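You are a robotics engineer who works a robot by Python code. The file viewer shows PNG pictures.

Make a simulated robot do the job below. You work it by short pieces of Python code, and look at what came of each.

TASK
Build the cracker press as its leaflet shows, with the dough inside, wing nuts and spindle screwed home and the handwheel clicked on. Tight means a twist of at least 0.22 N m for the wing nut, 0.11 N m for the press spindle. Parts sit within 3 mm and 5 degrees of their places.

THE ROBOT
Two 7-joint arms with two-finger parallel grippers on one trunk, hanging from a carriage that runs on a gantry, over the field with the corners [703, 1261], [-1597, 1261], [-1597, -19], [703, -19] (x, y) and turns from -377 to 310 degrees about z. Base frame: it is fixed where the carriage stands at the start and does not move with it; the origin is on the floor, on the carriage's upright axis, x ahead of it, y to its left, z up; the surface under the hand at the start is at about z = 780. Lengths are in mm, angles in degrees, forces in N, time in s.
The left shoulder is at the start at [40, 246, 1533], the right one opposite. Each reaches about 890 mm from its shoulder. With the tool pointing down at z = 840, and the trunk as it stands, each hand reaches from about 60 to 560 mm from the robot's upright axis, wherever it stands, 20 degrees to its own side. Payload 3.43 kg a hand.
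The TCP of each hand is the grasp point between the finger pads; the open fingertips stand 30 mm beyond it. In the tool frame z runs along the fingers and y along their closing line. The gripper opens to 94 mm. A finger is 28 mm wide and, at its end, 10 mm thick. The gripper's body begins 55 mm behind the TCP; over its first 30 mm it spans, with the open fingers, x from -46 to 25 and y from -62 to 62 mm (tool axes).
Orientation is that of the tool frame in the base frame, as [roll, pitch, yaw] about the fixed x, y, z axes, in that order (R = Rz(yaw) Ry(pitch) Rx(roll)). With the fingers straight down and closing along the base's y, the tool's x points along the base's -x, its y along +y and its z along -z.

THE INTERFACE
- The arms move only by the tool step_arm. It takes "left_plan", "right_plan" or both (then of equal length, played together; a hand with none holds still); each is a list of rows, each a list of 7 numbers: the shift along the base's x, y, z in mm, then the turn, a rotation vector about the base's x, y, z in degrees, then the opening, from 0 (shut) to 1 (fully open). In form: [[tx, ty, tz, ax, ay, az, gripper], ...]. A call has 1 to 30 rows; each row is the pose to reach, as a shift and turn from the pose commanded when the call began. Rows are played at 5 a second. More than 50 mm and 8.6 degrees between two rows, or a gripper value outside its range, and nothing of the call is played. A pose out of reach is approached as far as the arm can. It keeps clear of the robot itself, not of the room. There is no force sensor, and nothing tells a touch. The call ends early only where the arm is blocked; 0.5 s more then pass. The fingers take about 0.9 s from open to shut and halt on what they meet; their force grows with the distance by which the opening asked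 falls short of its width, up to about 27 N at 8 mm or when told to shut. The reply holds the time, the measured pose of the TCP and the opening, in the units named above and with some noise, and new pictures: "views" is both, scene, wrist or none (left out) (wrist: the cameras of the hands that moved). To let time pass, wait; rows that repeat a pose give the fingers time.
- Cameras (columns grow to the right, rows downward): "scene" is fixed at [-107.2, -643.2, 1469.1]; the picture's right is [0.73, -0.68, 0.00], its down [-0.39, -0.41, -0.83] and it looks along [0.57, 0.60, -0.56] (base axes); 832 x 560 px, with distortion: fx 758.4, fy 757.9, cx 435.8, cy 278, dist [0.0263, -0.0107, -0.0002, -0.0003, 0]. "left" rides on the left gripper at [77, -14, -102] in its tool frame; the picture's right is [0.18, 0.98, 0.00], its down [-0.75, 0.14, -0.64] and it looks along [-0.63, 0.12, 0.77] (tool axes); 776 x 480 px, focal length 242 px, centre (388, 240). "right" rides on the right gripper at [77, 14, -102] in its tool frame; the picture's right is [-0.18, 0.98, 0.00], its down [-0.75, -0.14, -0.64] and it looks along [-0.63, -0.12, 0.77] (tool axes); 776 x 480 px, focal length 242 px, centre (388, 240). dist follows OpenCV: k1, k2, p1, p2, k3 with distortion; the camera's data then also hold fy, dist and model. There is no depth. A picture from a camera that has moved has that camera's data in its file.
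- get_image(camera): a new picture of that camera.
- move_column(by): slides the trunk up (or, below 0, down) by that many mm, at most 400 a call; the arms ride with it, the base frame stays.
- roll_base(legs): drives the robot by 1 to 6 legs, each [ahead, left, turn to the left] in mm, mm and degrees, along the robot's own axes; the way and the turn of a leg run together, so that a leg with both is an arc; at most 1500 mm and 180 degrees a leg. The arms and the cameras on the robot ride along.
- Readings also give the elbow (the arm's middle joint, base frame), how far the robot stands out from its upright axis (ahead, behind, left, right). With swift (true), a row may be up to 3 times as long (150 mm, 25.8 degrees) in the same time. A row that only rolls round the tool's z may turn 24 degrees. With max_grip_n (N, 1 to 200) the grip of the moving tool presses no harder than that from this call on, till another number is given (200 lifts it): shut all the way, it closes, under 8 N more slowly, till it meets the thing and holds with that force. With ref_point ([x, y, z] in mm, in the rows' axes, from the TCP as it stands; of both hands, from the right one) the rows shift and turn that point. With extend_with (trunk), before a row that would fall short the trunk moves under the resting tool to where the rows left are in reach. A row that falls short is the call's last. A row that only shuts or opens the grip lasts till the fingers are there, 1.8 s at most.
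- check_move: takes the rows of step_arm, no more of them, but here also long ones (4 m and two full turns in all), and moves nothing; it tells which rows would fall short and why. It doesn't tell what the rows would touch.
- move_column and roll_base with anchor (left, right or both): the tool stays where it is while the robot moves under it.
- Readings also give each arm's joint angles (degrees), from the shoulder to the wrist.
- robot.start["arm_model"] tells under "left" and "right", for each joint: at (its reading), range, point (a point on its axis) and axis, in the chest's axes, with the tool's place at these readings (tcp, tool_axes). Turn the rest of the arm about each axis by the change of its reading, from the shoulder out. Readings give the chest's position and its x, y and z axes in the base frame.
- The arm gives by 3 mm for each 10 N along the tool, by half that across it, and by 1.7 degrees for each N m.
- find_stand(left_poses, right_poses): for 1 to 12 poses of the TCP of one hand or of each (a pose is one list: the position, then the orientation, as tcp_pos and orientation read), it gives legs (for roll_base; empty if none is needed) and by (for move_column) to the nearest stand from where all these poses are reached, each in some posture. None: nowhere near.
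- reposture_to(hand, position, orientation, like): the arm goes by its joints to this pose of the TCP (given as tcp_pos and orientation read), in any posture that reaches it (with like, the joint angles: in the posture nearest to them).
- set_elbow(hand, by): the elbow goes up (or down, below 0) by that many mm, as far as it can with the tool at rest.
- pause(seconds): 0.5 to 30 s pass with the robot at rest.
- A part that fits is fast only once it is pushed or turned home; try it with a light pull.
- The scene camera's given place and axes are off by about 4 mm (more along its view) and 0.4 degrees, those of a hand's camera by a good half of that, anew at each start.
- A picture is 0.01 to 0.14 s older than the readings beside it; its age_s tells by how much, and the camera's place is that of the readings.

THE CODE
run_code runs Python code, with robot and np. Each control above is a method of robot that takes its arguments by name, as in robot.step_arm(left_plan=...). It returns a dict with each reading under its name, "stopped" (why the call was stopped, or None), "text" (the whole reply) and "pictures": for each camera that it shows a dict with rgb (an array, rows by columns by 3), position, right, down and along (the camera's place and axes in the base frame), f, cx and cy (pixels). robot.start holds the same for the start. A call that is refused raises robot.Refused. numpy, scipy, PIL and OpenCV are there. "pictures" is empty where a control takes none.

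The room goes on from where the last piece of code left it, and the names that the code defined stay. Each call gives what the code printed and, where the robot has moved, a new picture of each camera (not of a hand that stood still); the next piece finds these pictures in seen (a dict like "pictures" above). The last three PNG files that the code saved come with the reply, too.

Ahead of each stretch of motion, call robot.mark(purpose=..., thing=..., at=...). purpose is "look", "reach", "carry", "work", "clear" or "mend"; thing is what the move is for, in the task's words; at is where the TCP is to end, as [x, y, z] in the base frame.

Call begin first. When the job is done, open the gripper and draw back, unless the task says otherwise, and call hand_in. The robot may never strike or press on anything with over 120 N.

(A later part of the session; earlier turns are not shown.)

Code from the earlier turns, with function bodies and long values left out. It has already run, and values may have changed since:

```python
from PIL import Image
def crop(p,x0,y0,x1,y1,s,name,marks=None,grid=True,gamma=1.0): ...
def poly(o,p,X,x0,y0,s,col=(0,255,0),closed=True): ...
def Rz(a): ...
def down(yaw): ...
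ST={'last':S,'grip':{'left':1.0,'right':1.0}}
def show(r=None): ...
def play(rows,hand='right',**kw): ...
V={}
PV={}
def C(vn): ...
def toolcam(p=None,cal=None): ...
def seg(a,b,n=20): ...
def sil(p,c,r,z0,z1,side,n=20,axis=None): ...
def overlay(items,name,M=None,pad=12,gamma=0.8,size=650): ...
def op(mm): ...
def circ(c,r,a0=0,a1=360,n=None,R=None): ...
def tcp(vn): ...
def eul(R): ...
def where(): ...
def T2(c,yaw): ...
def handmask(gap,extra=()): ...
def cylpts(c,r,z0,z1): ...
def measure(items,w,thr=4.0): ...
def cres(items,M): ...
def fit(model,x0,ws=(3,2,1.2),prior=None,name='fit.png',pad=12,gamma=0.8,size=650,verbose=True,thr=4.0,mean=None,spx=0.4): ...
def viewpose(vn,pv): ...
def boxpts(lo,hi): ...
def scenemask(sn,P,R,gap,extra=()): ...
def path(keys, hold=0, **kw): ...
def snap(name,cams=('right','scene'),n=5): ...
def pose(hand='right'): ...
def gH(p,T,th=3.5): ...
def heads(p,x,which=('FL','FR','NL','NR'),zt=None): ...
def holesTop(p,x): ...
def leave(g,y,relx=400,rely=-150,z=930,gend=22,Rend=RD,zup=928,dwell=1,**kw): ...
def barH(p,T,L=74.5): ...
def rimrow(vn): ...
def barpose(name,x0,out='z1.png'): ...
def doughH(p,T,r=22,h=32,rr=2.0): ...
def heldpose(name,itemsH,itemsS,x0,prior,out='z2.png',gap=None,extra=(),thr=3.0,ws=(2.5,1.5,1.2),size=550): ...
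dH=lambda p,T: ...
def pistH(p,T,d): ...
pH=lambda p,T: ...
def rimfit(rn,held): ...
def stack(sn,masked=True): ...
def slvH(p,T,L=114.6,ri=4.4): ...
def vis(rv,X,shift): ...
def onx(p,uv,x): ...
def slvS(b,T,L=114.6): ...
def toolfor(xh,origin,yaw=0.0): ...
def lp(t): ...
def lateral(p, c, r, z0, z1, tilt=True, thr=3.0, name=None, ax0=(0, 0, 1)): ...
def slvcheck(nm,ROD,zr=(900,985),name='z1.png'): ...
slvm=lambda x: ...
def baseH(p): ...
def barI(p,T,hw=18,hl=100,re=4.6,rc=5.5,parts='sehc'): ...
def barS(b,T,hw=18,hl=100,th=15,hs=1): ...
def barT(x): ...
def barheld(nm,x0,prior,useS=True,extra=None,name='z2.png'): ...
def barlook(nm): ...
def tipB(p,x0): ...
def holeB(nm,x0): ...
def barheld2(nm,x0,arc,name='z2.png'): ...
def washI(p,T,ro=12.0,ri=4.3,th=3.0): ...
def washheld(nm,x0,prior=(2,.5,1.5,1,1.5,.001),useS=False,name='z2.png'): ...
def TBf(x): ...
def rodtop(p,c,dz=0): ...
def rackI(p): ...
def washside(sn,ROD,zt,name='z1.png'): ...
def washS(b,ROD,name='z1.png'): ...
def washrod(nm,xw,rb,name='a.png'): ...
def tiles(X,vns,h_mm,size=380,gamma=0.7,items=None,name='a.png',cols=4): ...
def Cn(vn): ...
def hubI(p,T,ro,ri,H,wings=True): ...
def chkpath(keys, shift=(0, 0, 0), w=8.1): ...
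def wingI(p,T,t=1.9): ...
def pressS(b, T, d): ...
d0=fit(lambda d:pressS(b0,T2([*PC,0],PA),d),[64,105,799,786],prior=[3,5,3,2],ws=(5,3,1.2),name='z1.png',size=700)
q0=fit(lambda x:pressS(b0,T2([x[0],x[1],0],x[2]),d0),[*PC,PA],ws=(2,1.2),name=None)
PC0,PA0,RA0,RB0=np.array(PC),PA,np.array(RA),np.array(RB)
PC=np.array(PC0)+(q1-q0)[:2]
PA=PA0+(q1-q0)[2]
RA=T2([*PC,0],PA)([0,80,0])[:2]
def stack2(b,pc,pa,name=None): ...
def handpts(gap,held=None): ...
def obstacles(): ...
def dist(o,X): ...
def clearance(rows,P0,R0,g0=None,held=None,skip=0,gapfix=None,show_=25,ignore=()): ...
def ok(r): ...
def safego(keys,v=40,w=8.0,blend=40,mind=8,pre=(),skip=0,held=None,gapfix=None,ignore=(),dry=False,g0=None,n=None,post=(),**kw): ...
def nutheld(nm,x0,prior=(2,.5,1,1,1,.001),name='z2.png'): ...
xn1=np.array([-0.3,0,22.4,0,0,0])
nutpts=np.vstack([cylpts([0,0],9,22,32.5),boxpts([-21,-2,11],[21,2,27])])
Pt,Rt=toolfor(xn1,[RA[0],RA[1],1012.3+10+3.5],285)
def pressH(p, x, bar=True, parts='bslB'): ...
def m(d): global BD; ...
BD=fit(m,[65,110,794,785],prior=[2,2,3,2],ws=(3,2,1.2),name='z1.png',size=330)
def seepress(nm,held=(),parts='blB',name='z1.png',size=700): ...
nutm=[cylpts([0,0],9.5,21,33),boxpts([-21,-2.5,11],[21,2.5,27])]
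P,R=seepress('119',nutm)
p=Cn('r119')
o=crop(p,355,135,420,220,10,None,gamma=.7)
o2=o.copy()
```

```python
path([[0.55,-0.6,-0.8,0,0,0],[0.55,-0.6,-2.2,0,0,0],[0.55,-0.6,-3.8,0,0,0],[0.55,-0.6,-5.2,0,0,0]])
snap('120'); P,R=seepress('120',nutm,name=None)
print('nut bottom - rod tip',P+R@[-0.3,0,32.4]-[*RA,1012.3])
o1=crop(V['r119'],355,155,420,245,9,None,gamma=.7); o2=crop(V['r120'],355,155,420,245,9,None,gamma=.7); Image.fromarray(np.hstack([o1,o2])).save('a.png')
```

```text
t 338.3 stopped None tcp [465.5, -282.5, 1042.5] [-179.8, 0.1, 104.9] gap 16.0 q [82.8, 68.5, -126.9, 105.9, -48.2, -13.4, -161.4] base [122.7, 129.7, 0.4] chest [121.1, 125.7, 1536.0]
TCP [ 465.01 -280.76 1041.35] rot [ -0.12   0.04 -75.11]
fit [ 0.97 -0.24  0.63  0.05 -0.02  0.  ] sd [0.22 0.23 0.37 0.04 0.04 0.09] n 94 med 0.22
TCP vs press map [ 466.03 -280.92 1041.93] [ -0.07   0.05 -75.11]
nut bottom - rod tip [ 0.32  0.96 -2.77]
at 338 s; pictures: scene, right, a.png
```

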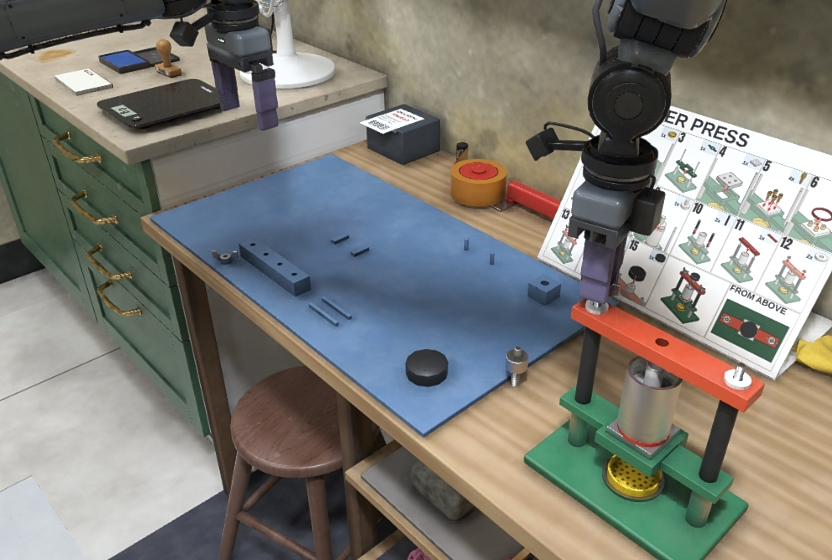

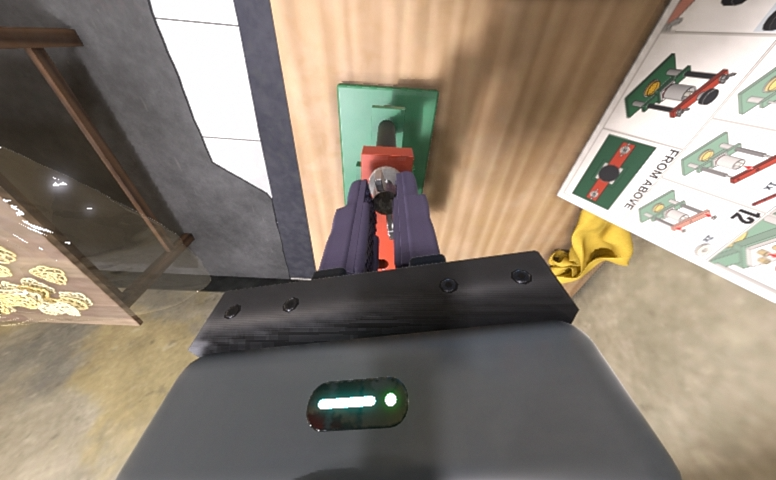

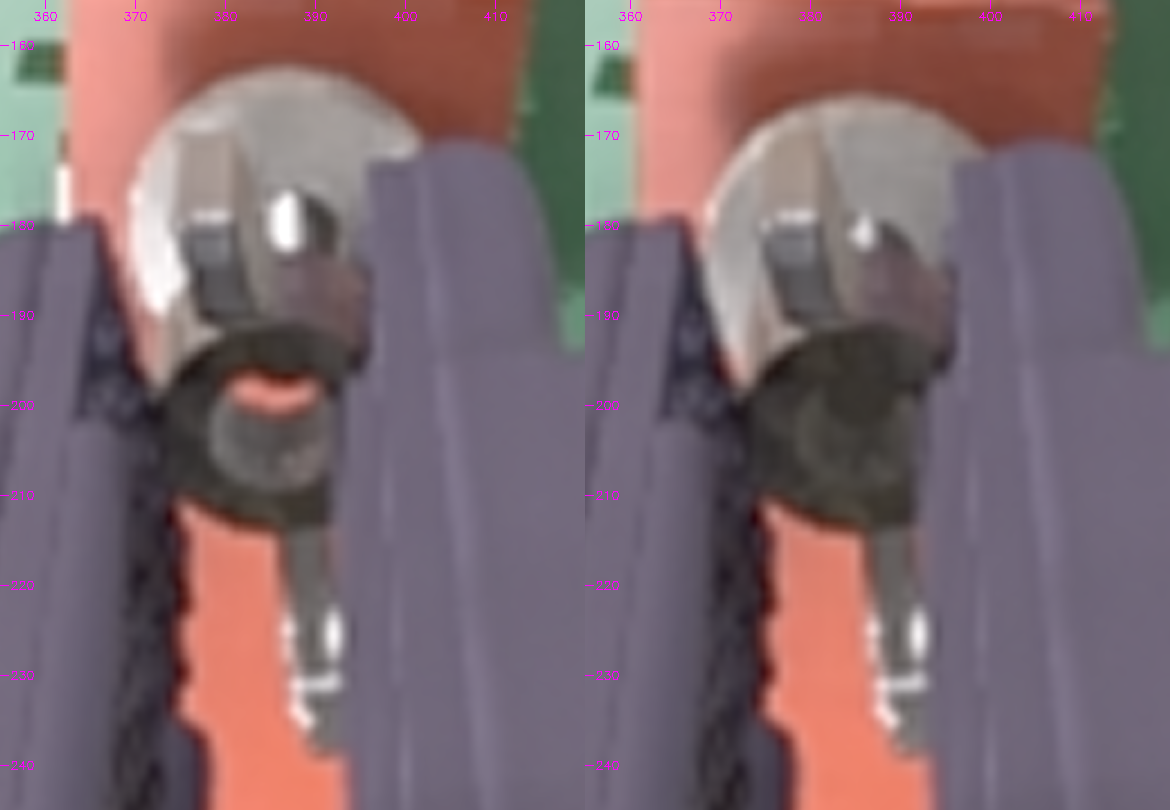

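```python
path([[-0.25,-0.8,-1.2,0,0,0],[-0.25,-0.8,-2.8,0,0,0],[-0.25,-0.8,-4.2,0,0,0]])
snap('121'); P,R=seepress('121',nutm,name=None)
print('nut bottom - rod tip',P+R@[-0.3,0,32.4]-[*RA,1012.3])
o1=crop(V['r120'],355,155,420,245,9,None,gamma=.7); o2=crop(V['r121'],355,155,420,245,9,None,gamma=.7); Image.fromarray(np.hstack([o1,o2])).save('a.png')
```

```text
t 339.1 stopped None tcp [466.3, -284.1, 1038.7] [-179.8, 0.1, 104.9] gap 16.0 q [82.3, 68.3, -126.9, 105.3, -47.6, -13.3, -161.7] base [122.7, 129.7, 0.4] chest [121.1, 125.7, 1536.0]
TCP [ 466.19 -282.94 1038.3 ] rot [ -0.08   0.02 -75.06]
fit [-0.29  0.74  0.49  0.06  0.01 -0.04] sd [0.22 0.23 0.37 0.04 0.04 0.09] n 94 med 0.21
TCP vs press map [ 465.83 -282.09 1038.71] [ -0.04   0.06 -75.1 ]
nut bottom - rod tip [ 0.13 -0.2  -5.99]
at 339 s; pictures: scene, right, a.png
```

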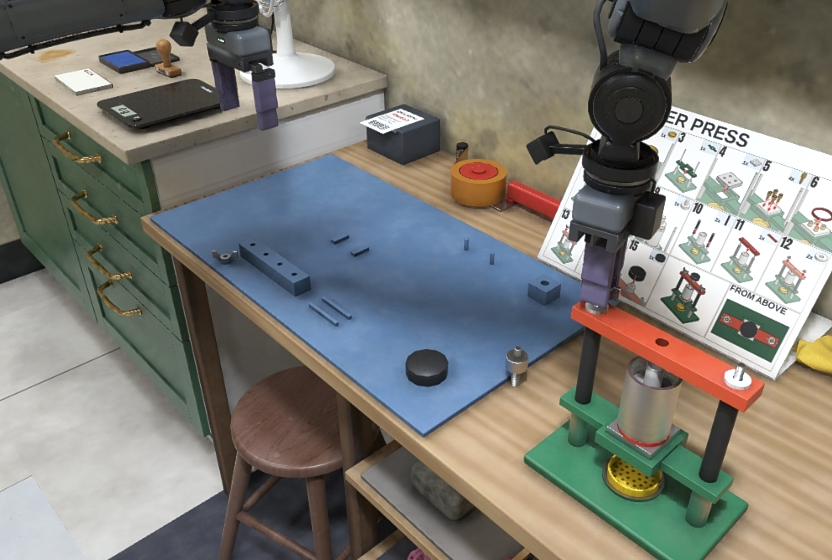

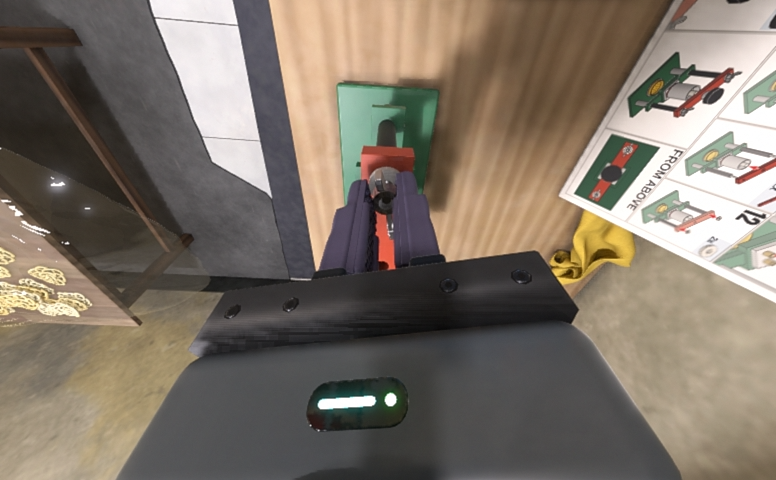

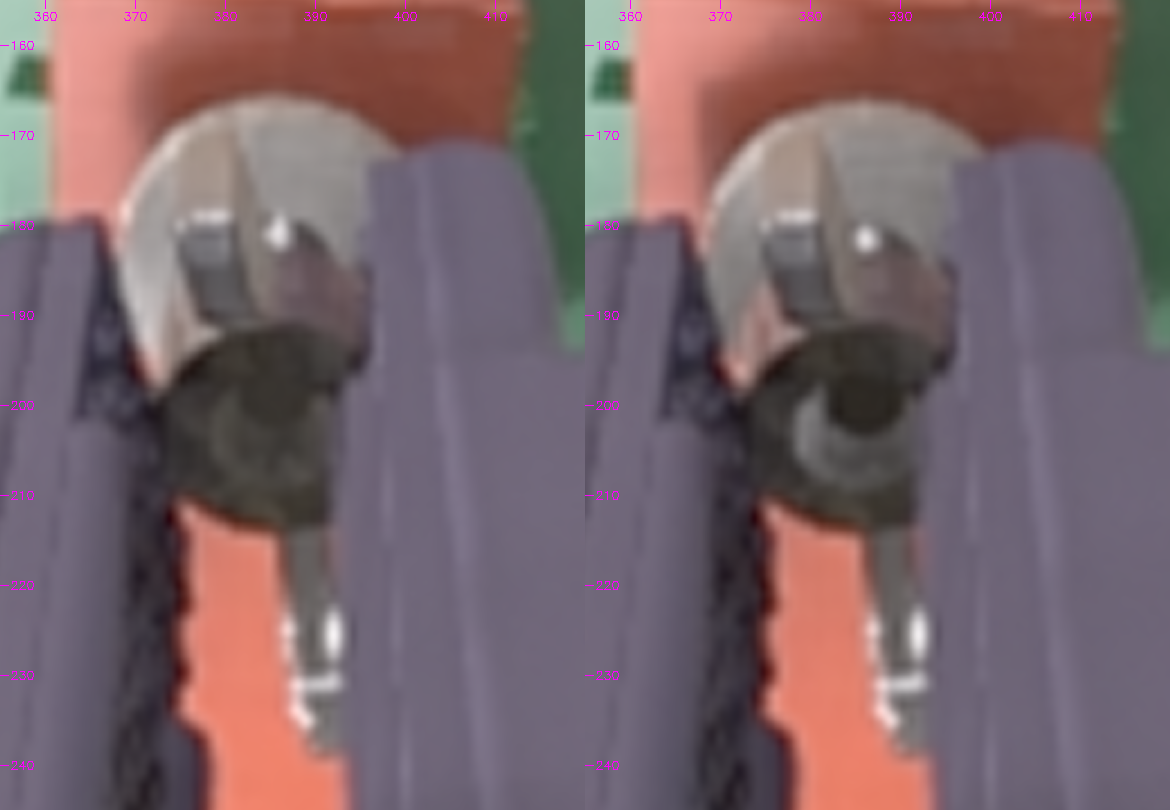

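```python
path([[0,0,-1.2,0,0,0],[0,0,-2.2,0,0,0]])
snap('122'); P,R=seepress('122',nutm,name=None)
print('nut bottom - rod tip',P+R@[-0.3,0,32.4]-[*RA,1012.3])
def zread(n=8):
    zs=[]
    for i in range(n):
        g=robot.get_image(camera='right'); zs.append(np.array(g['pictures']['right']['position'],float))
    return np.mean(zs,0),np.std(zs,0)
print(zread())
o1=crop(V['s121'],570,270,630,325,10,None,gamma=.7); o2=crop(V['s122'],570,270,630,325,10,None,gamma=.7); Image.fromarray(np.hstack([o1,o2])).save('a.png')
```

```text
t 339.8 stopped None tcp [466.1, -282.7, 1037.1] [-179.9, 0.1, 104.9] gap 16.0 q [81.9, 68.0, -127.0, 105.0, -47.2, -13.3, -161.8] base [122.7, 129.7, 0.4] chest [121.2, 125.7, 1536.0]
TCP [ 465.64 -282.06 1036.57] rot [ -0.11   0.11 -75.02]
fit [ 0.44  0.2   0.31  0.03 -0.01 -0.  ] sd [0.25 0.23 0.38 0.04 0.05 0.09] n 93 med 0.22
TCP vs press map [ 466.1  -281.8  1036.84] [ -0.07   0.12 -75.02]
nut bottom - rod tip [ 0.37  0.09 -7.86]
(array([ 459.3, -204.4, 1138.1]), array([0., 0., 0.]))
at 340 s; pictures: scene, a.png
```

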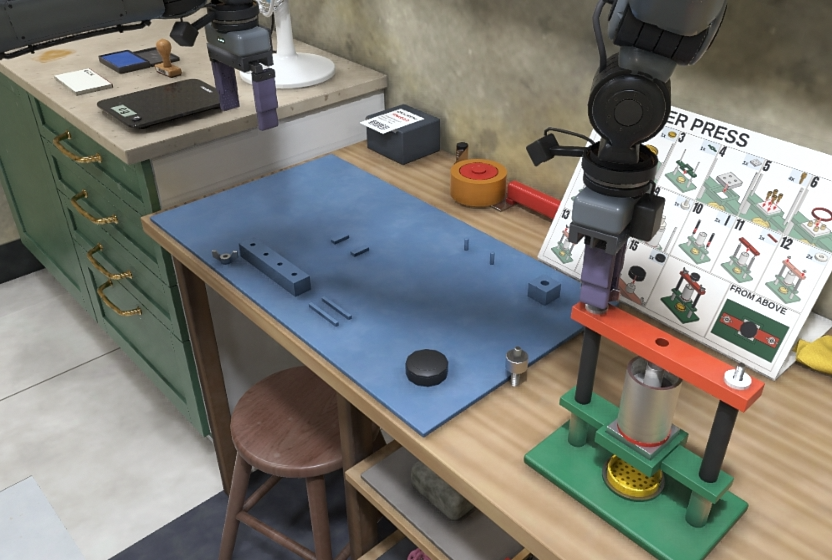

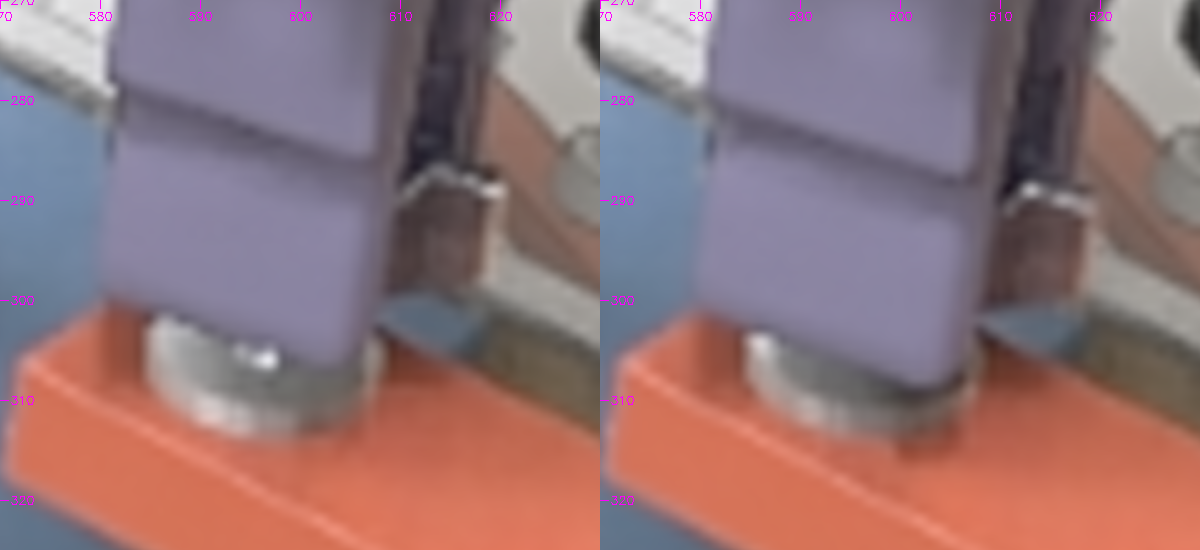

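```python
path([[-0.2,0,-1.8,0,0,0],[-0.2,0,-3.6,0,0,0],[-0.2,0,-5,0,0,0]])
snap('123'); P,R=seepress('123',nutm,name=None)
print('nut bottom - rod tip',P+R@[-0.3,0,32.4]-[*RA,1012.3])
o1=crop(V['s122'],570,270,630,325,10,None,gamma=.7); o2=crop(V['s123'],570,270,630,325,10,None,gamma=.7); Image.fromarray(np.hstack([o1,o2])).save('a.png')
o1=crop(V['r122'],355,155,420,245,9,None,gamma=.7); o2=crop(V['r123'],355,155,420,245,9,None,gamma=.7); Image.fromarray(np.hstack([o1,o2])).save('b.png')
```

```text
t 340.5 stopped None tcp [464.8, -283.1, 1034.3] [-179.9, 0.0, 104.9] gap 16.0 q [81.7, 67.9, -126.9, 104.8, -47.0, -13.3, -161.9] base [122.6, 129.7, 0.4] chest [121.3, 125.5, 1536.2]
TCP [ 464.82 -282.02 1034.24] rot [  0.21   0.17 -75.07]
fit [ 1.26 -0.08  0.38 -0.03  0.01 -0.04] sd [0.23 0.23 0.37 0.04 0.04 0.09] n 95 med 0.22
TCP vs press map [ 466.02 -282.17 1034.67] [  0.18   0.15 -75.11]
nut bottom - rod tip [  0.35  -0.16 -10.03]
at 341 s; pictures: scene, a.png, b.png
```

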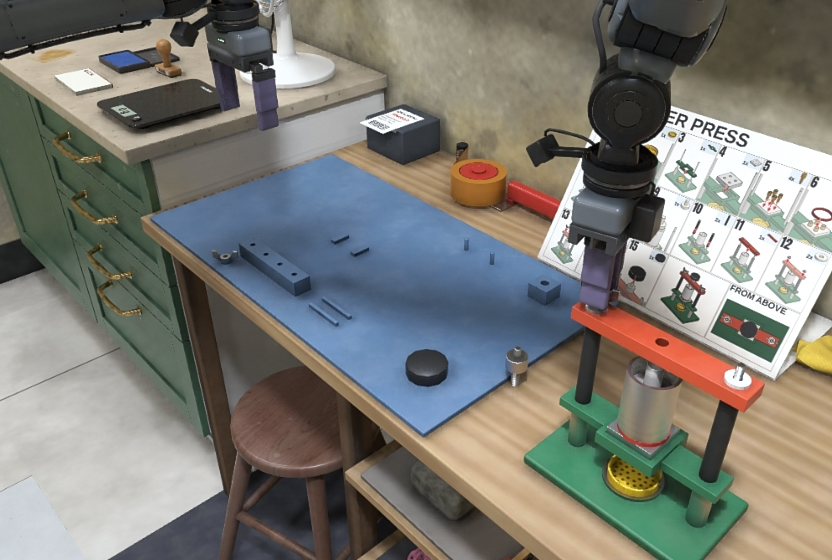

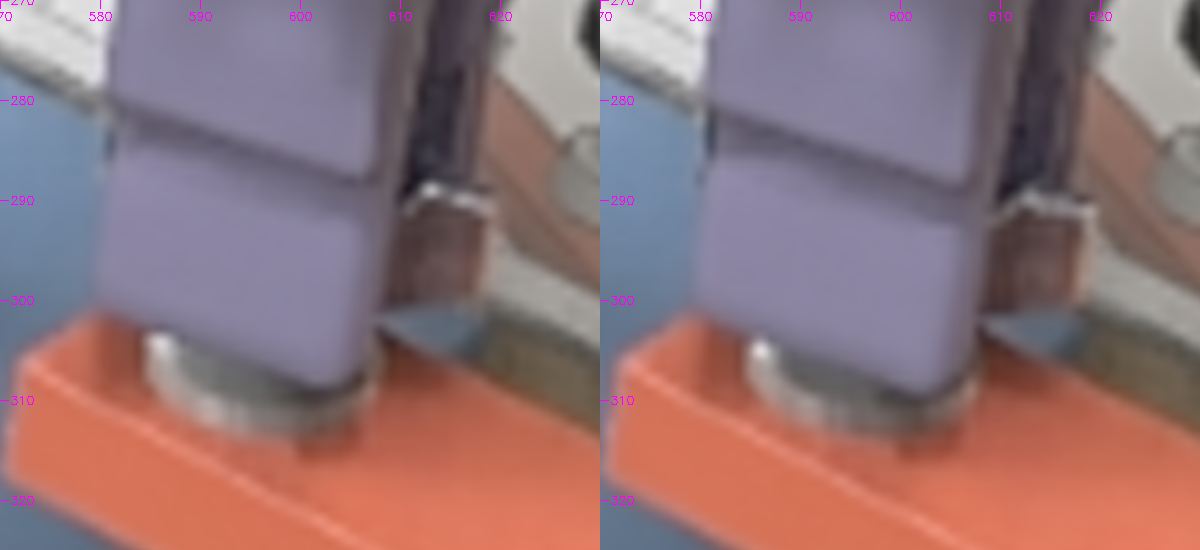

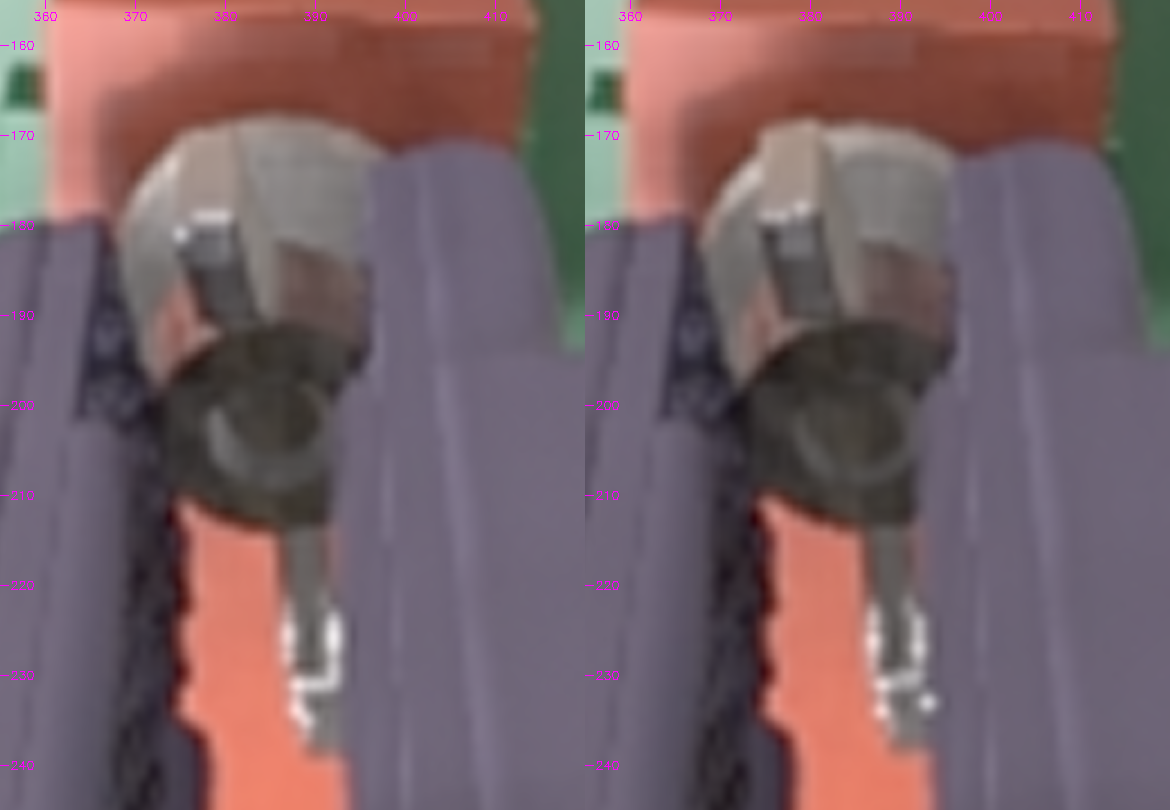

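```python
robot.mark(purpose='work',thing='wing nut 1, screwed down',at=[float(RA[0]),float(RA[1]),1029])
def turnrows(ang,dz=0,g=None,step=23,d=(0,0),z0=0):
    g=ST['grip']['right'] if g is None else g
    n=max(1,int(np.ceil(abs(ang)/step+ (0.9 if abs(ang)>30 else 0)))); w=np.ones(n)
    if n>=3: w[0]=.6; w[-1]=.5
    u=np.cumsum(w)/w.sum()
    return np.array([[d[0]*min(1,2*t),d[1]*min(1,2*t),z0*min(1,3*t)+dz*t,0,0,ang*t,g] for t in u])
def turn(ang,dz=0,z0=0,d=(0,0),step=23,**kw):
    kw.setdefault('views','none'); r=play(turnrows(ang,dz,step=step,d=d,z0=z0),**kw); show(r); ok(r); ST['yaw']+=ang; return where()
turn(-150,dz=-0.3,z0=1.0)
snap('124'); P,R=seepress('124',nutm)
print('nut bottom - rod tip',P+R@[-0.3,0,32.4]-[*RA,1012.3])
o1=crop(V['r123'],355,155,420,245,9,None,gamma=.7); o2=crop(V['r124'],355,155,420,245,9,None,gamma=.7); Image.fromarray(np.hstack([o1,o2])).save('b.png')
def presspose(sn,name=None):
    b=C(sn); P,R=tcp('r'+sn[1:]); scenemask(sn,P,R,V['r'+sn[1:]]['read']['right_finger_gap']); b=C(sn)
    q=fit(lambda x:pressS(b,T2([x[0],x[1],0],x[2]),d0),[*PC,PA],ws=(3,2,1.2),name=name,verbose=False)-(q0-np.r_[PC0,PA0]); print('press moved by',q-np.r_[PC,PA]); return q
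presspose('s124');
```

```text
t 342.6 stopped None tcp [465.7, -283.6, 1034.7] [-179.8, 0.1, -44.6] gap 16.0 q [70.5, 70.5, -111.9, 104.3, -51.6, -15.2, -15.4] base [122.6, 129.7, 0.4] chest [120.3, 125.9, 1534.8]
TCP [ 465.32 -282.53 1034.33] rot [  0.23  -0.23 135.55]
fit [ 0.79 -0.4  -0.09 -0.   -0.01 -0.03] sd [0.18 0.36 0.29 0.05 0.04 0.07] n 81 med 0.21
TCP vs press map [ 466.17 -282.91 1034.24] [  0.22  -0.23 135.52]
nut bottom - rod tip [  0.17  -0.39 -10.46]
press moved by [-0.02  0.01  0.04]
at 343 s; pictures: scene, right, z1.png, b.png
```

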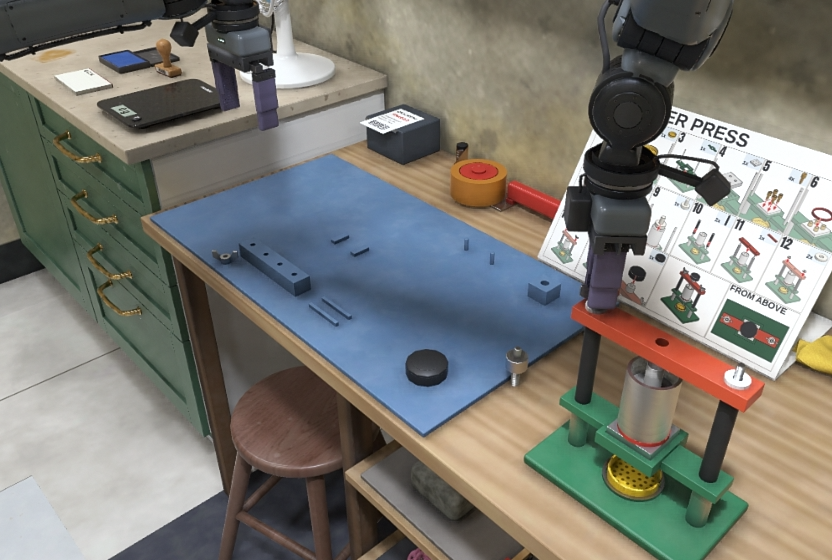

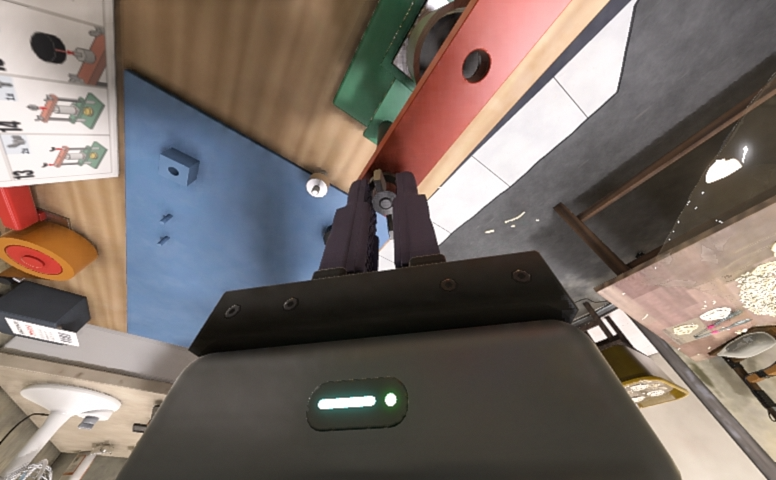

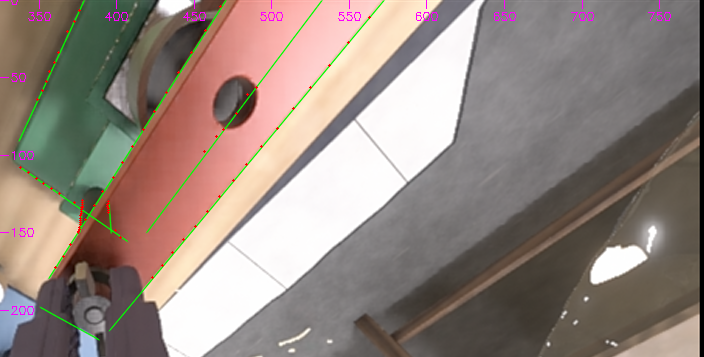

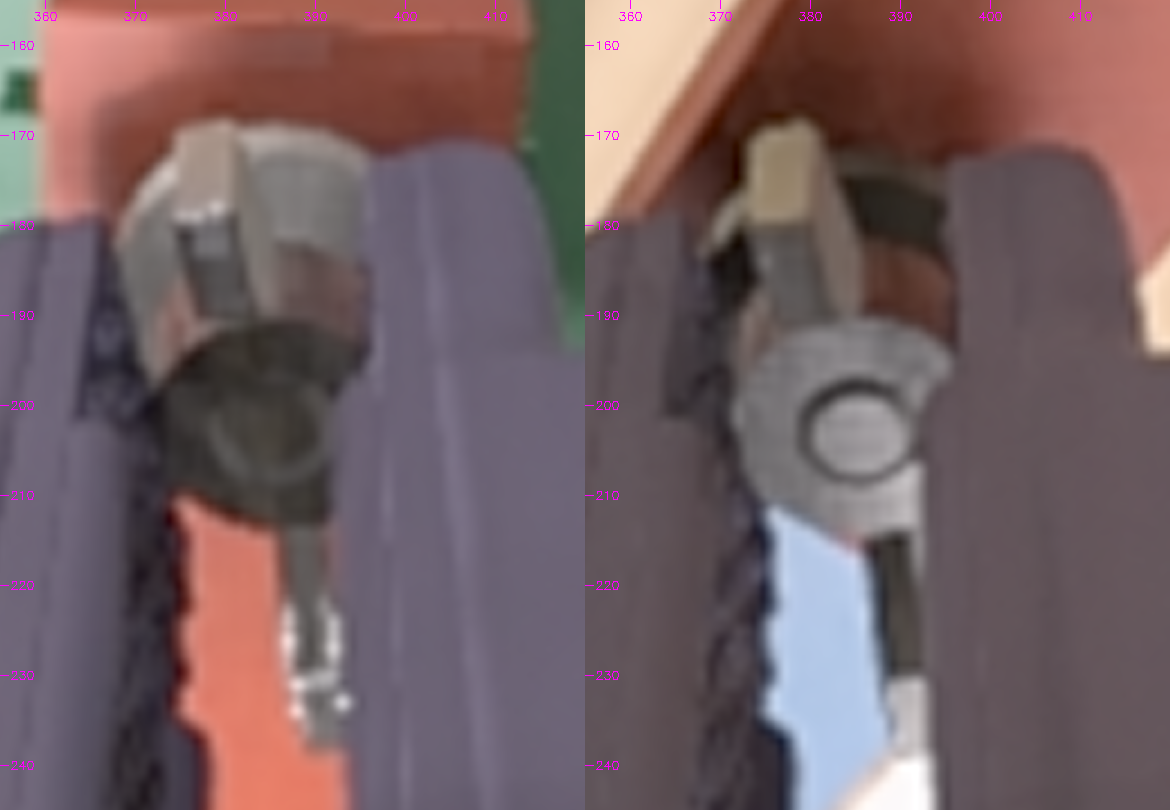

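```python
turn(-172,dz=-0.8)
snap('125')
def flatz(nm,z0,xy=(-0.3,0.0),name=None):
    t=toolcam(V['r'+nm]); best=None
    for dz in (0,-1,1,-2):
        m=lambda x:[(t,circ([x[0],x[1],x[2]],3.0,n=30))]
        x=fit(m,[xy[0],xy[1],z0+dz],prior=[.05,.4,4],ws=(2,1.2),name=None,thr=1.5,verbose=False); M=measure(m(x),1.2,1.5); e=cres(m(x),M); sc=(np.abs(e)<0.4).sum()
        if best is None or sc>best[0]: best=(sc,x)
    print(nm,'rod end in tool frame',best[1],best[0]); return best[1]
fz=[flatz('123',23.4),flatz('124',22),flatz('125',20.5)]
ims=[]
for nm,x in zip(('123','124','125'),fz):
    t=toolcam(V['r'+nm]); o=crop(t,362,165,408,245,9,None,gamma=.7); poly(o,t,circ(x,3.0),362,165,9,(0,255,0),False); ims.append(o)
Image.fromarray(np.hstack(ims)).save('b.png'); presspose('s125');
```

```text
t 344.8 stopped None tcp [466.1, -283.0, 1032.9] [-179.8, -0.2, 143.2] gap 16.0 q [57.5, 71.1, -95.8, 103.5, -56.3, -17.9, 154.7] base [122.7, 129.7, 0.4] chest [121.0, 126.8, 1536.0]
TCP [ 466.22 -281.8  1032.84] rot [ -0.16   0.13 -36.67]
123 rod end in tool frame [-0.3   0.02 22.6 ] 19
124 rod end in tool frame [-0.3   0.06 21.58] 28
125 rod end in tool frame [-0.3  -0.52 22.81] 13
press moved by [-0.02  0.01  0.03]
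at 345 s; pictures: scene, right, b.png
```

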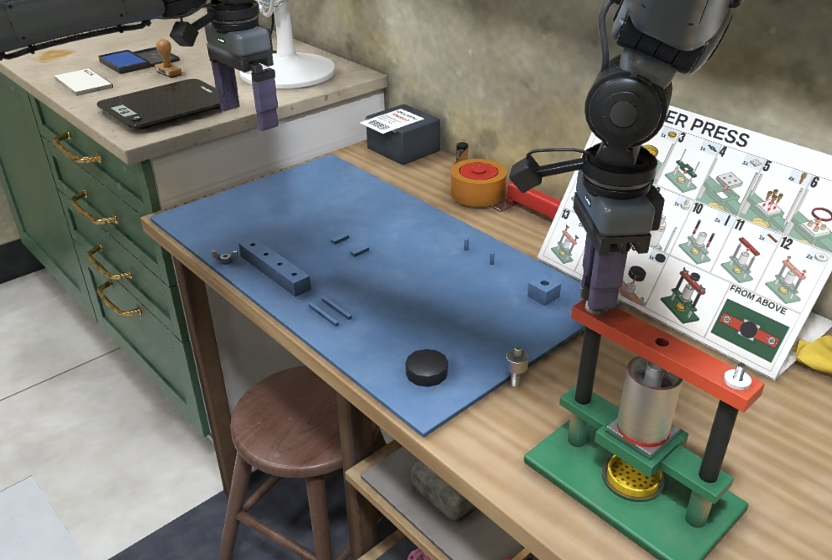

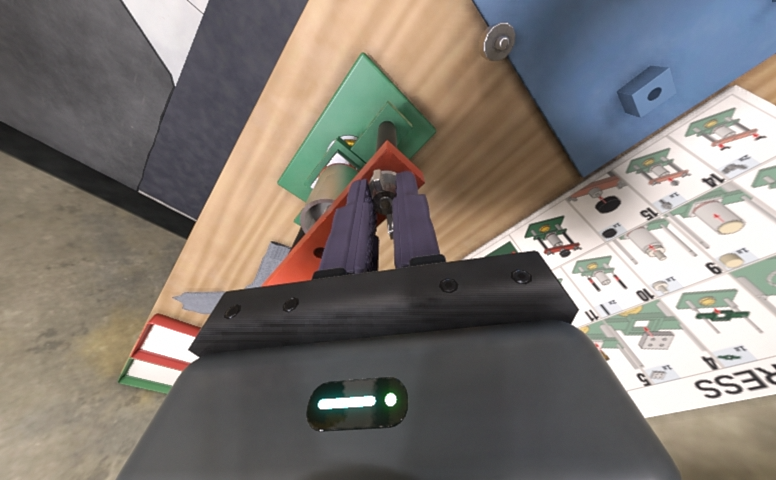

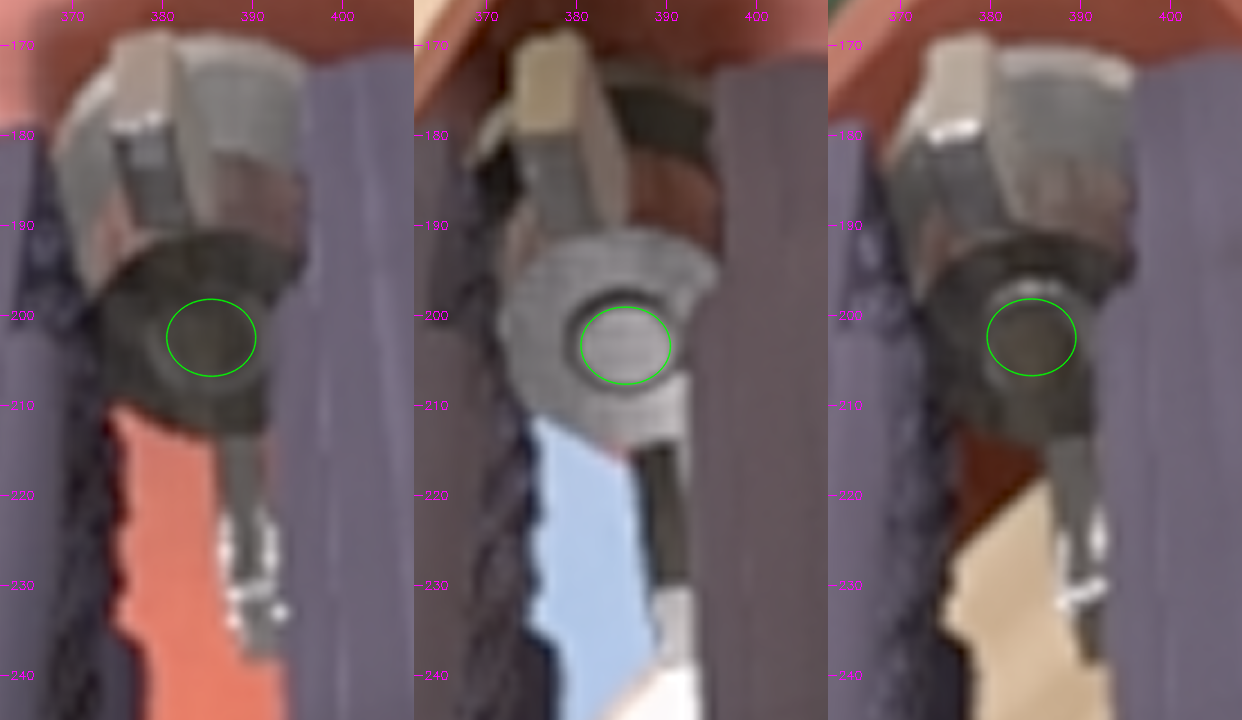

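```python
def unwind(ang,gap=52,dz=0,d=(0,0),close=False,**kw):
    rows=np.vstack([[0,0,0,0,0,0,op(gap)],turnrows(ang,dz,g=op(gap),d=d)])
    if close: rows=np.vstack([rows,rows[-1],np.r_[rows[-1,:6],0]])
    c=robot.check_move(right_plan=rows.round(4).tolist())['text']; assert 'every row' in c,c
    kw.setdefault('views','none'); r=play(rows,**kw); show(r); ok(r); ST['yaw']+=ang; return where()
unwind(325,dz=1.0)
snap('126'); P,R=seepress('126',[cylpts([0,0],22,10,33)])
print('TCP - rod',P-[*RA,1012.3])
p=Cn('r126'); crop(p,340,155,432,250,8,'b.png',gamma=.7); crop(V['s126'],570,270,630,325,13,'a.png',gamma=.7);
```

```text
t 349.2 stopped None tcp [464.6, -282.1, 1030.7] [-179.9, 0.2, 108.1] gap 52.1 q [82.2, 67.4, -128.3, 104.8, -46.1, -13.6, -164.7] base [122.7, 129.7, 0.4] chest [121.0, 127.0, 1535.6]
TCP [ 465.2  -281.25 1030.92] rot [ -0.08  -0.26 -71.94]
fit [ 0.11 -0.71  0.42  0.04 -0.02 -0.07] sd [0.25 0.23 0.39 0.04 0.04 0.09] n 91 med 0.23
TCP vs press map [ 465.24 -281.89 1031.28] [ -0.03  -0.26 -72.01]
TCP - rod [-0.49  0.28 18.98]
at 349 s; pictures: scene, right, z1.png, b.png, a.png
```

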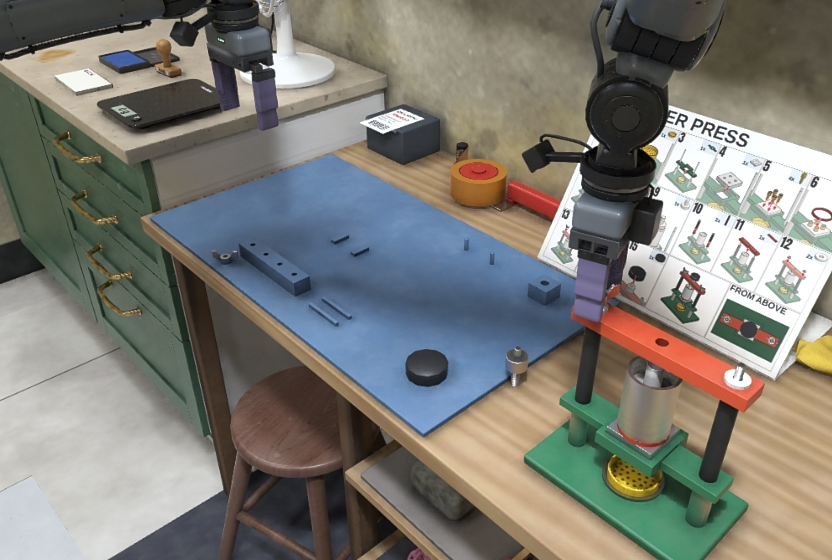

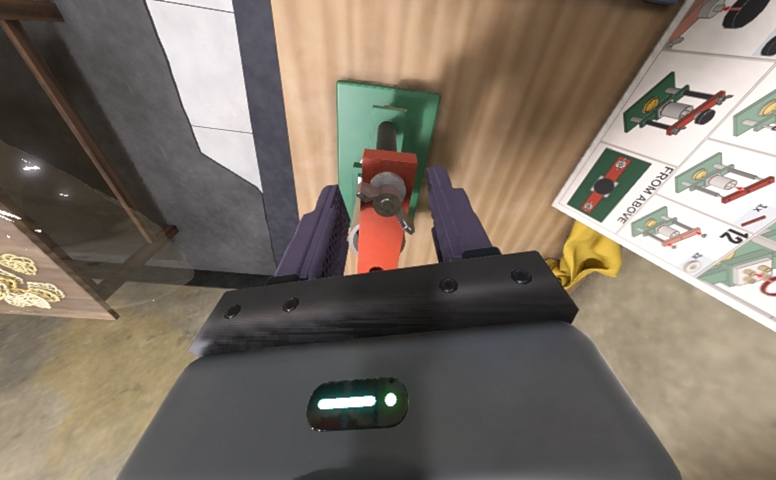

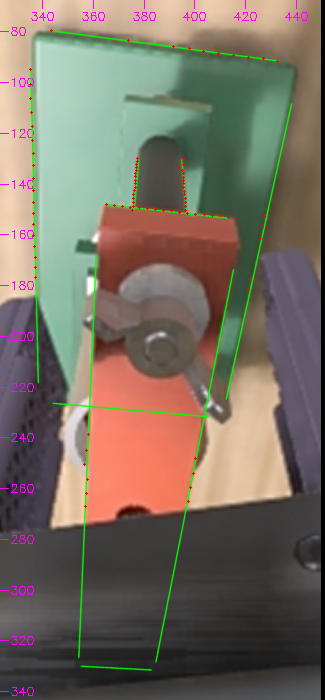

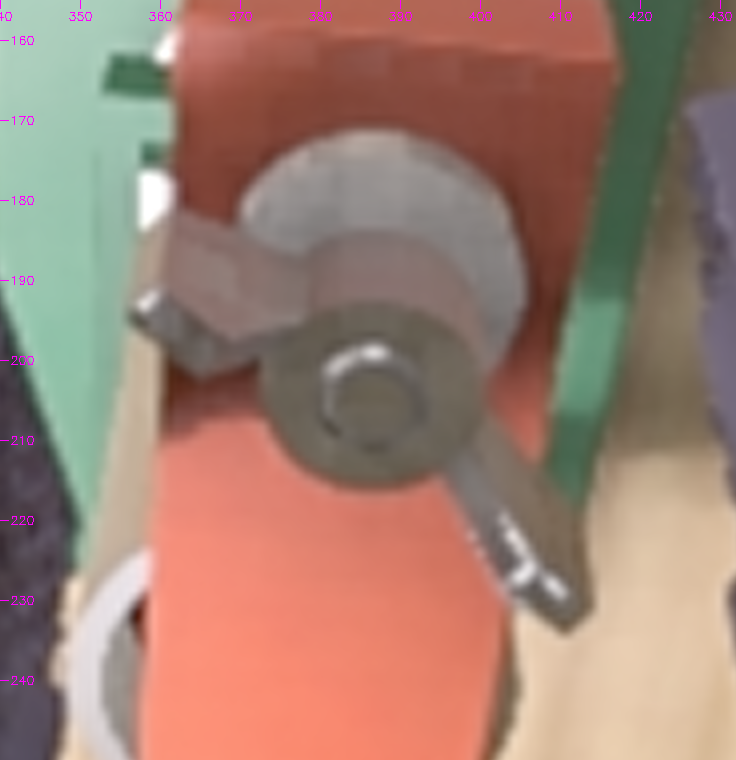

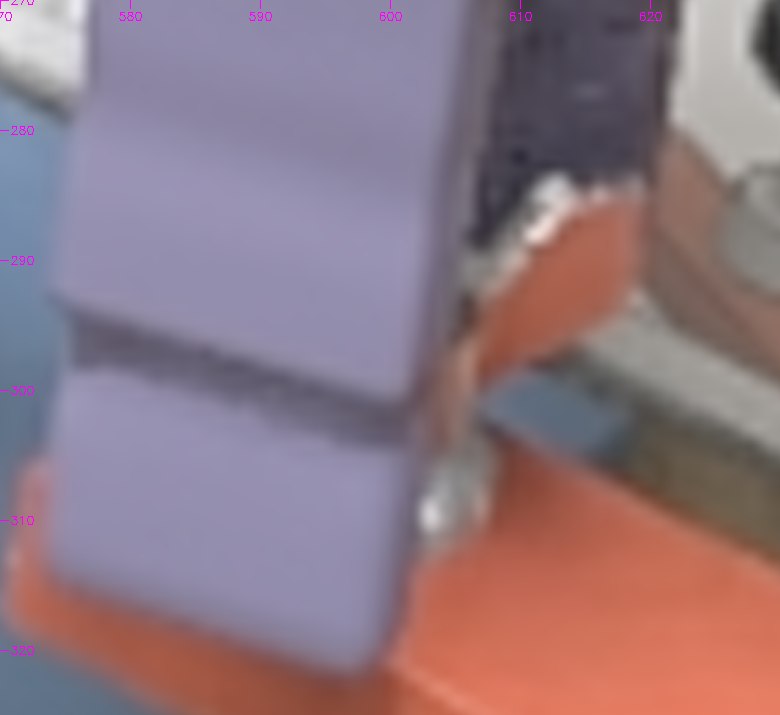

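```python
def nutgauge(nm,ROD,h0,wing=None,name='z1.png'):
    P,R=tcp('r'+nm); p=C('r'+nm); gap=V['r'+nm]['read']['right_finger_gap']; p['mask']=handmask(gap-2); A=np.degrees(np.arctan2(p['position'][1]-ROD[1],p['position'][0]-ROD[0]))
    def m(x):
        c=np.array([x[0],x[1],1012.3]); h=c-[0,0,x[2]]
        return [(p,circ(h,8.7,wing+a,wing+a+120,20)) for a in (30,210)]+[(p,circ(c,3.0,n=24))]
    best=None
    for dh in (0,-.8,.8):
        x=fit(m,[ROD[0],ROD[1],h0+dh],prior=[1,1,2],ws=(2,1.5,1.2),name=None,thr=1.5,verbose=False); e=cres(m(x),measure(m(x),1.2,1.5)); sc=(np.abs(e)<0.35).sum()
        if best is None or sc>best[0]: best=(sc,x)
    x=best[1]; overlay(m(x),name,measure(m(x),1.2,1.5),22,.7,600); print(nm,'rod stands out by %.2f'%x[2],'TCP-rod',P[:2]-x[:2],'score',best[0]); return x
g126=nutgauge('126',RA,1.4,323)
g124=nutgauge('124',RA,0.6,135,'z2.png')
g123=nutgauge('123',RA,-0.5,285,'a.png')
```

```text
126 rod stands out by 2.82 TCP-rod [-1.03  1.41] score 36
124 rod stands out by 0.60 TCP-rod [ 0.35 -0.45] score 20
123 rod stands out by -0.50 TCP-rod [0.12 0.02] score 12
at 349 s; pictures: z1.png, z2.png, a.png
```

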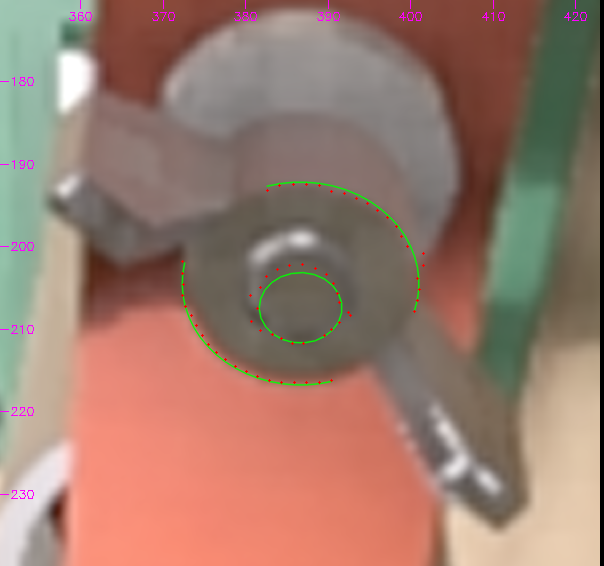

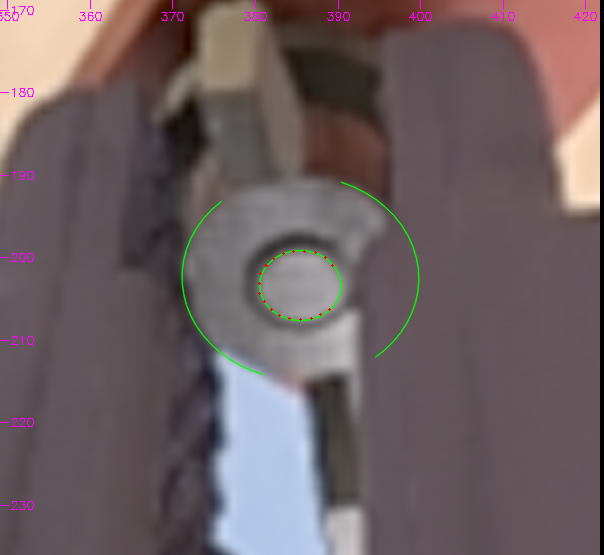

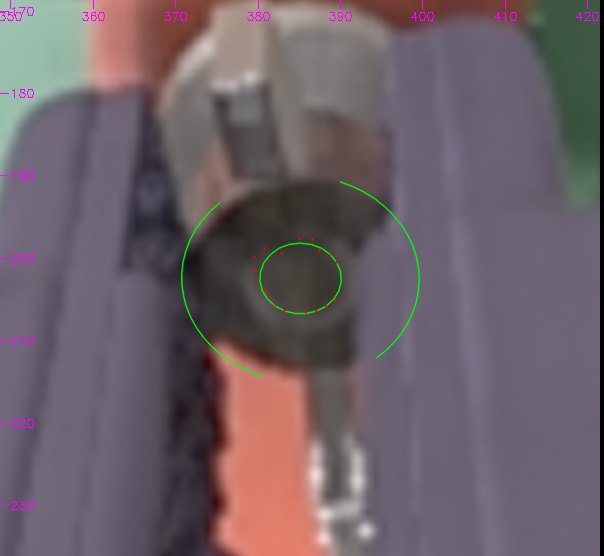

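```python
def stroke(ang,dz=0,d=(0,0,0),step=23,**kw):
    g=ST['grip']['right']; d=np.array(d,float)
    pre=[[*d,0,0,0,g]] if np.abs(d).max()>0.05 else []
    rows=turnrows(ang,dz,g=0.0,step=step); rows[:,:3]+=d
    rows=np.vstack(pre+[[*d,0,0,0,0.0],rows])
    c=robot.check_move(right_plan=rows.round(4).tolist())['text']; assert 'every row' in c,c
    kw.setdefault('views','none'); r=play(rows,**kw); show(r); ok(r); ST['yaw']+=ang; return where()
stroke(-330,dz=-1.6,d=(0.5,-0.5,1.8))
snap('127'); presspose('s127')
o=crop(V['r127'],355,160,420,245,8,'a.png',gamma=.7)
```

```text
t 354.0 stopped None tcp [466.2, -282.9, 1034.1] [-179.8, 0.0, 137.8] gap 15.3 q [54.9, 71.2, -92.9, 103.3, -56.6, -18.4, 159.3] base [122.7, 129.7, 0.4] chest [120.8, 126.4, 1536.6]
TCP [ 465.51 -282.29 1032.91] rot [ -0.14   0.01 -41.94]
press moved by [-0.02  0.01  0.04]
at 354 s; pictures: scene, right, a.png
```

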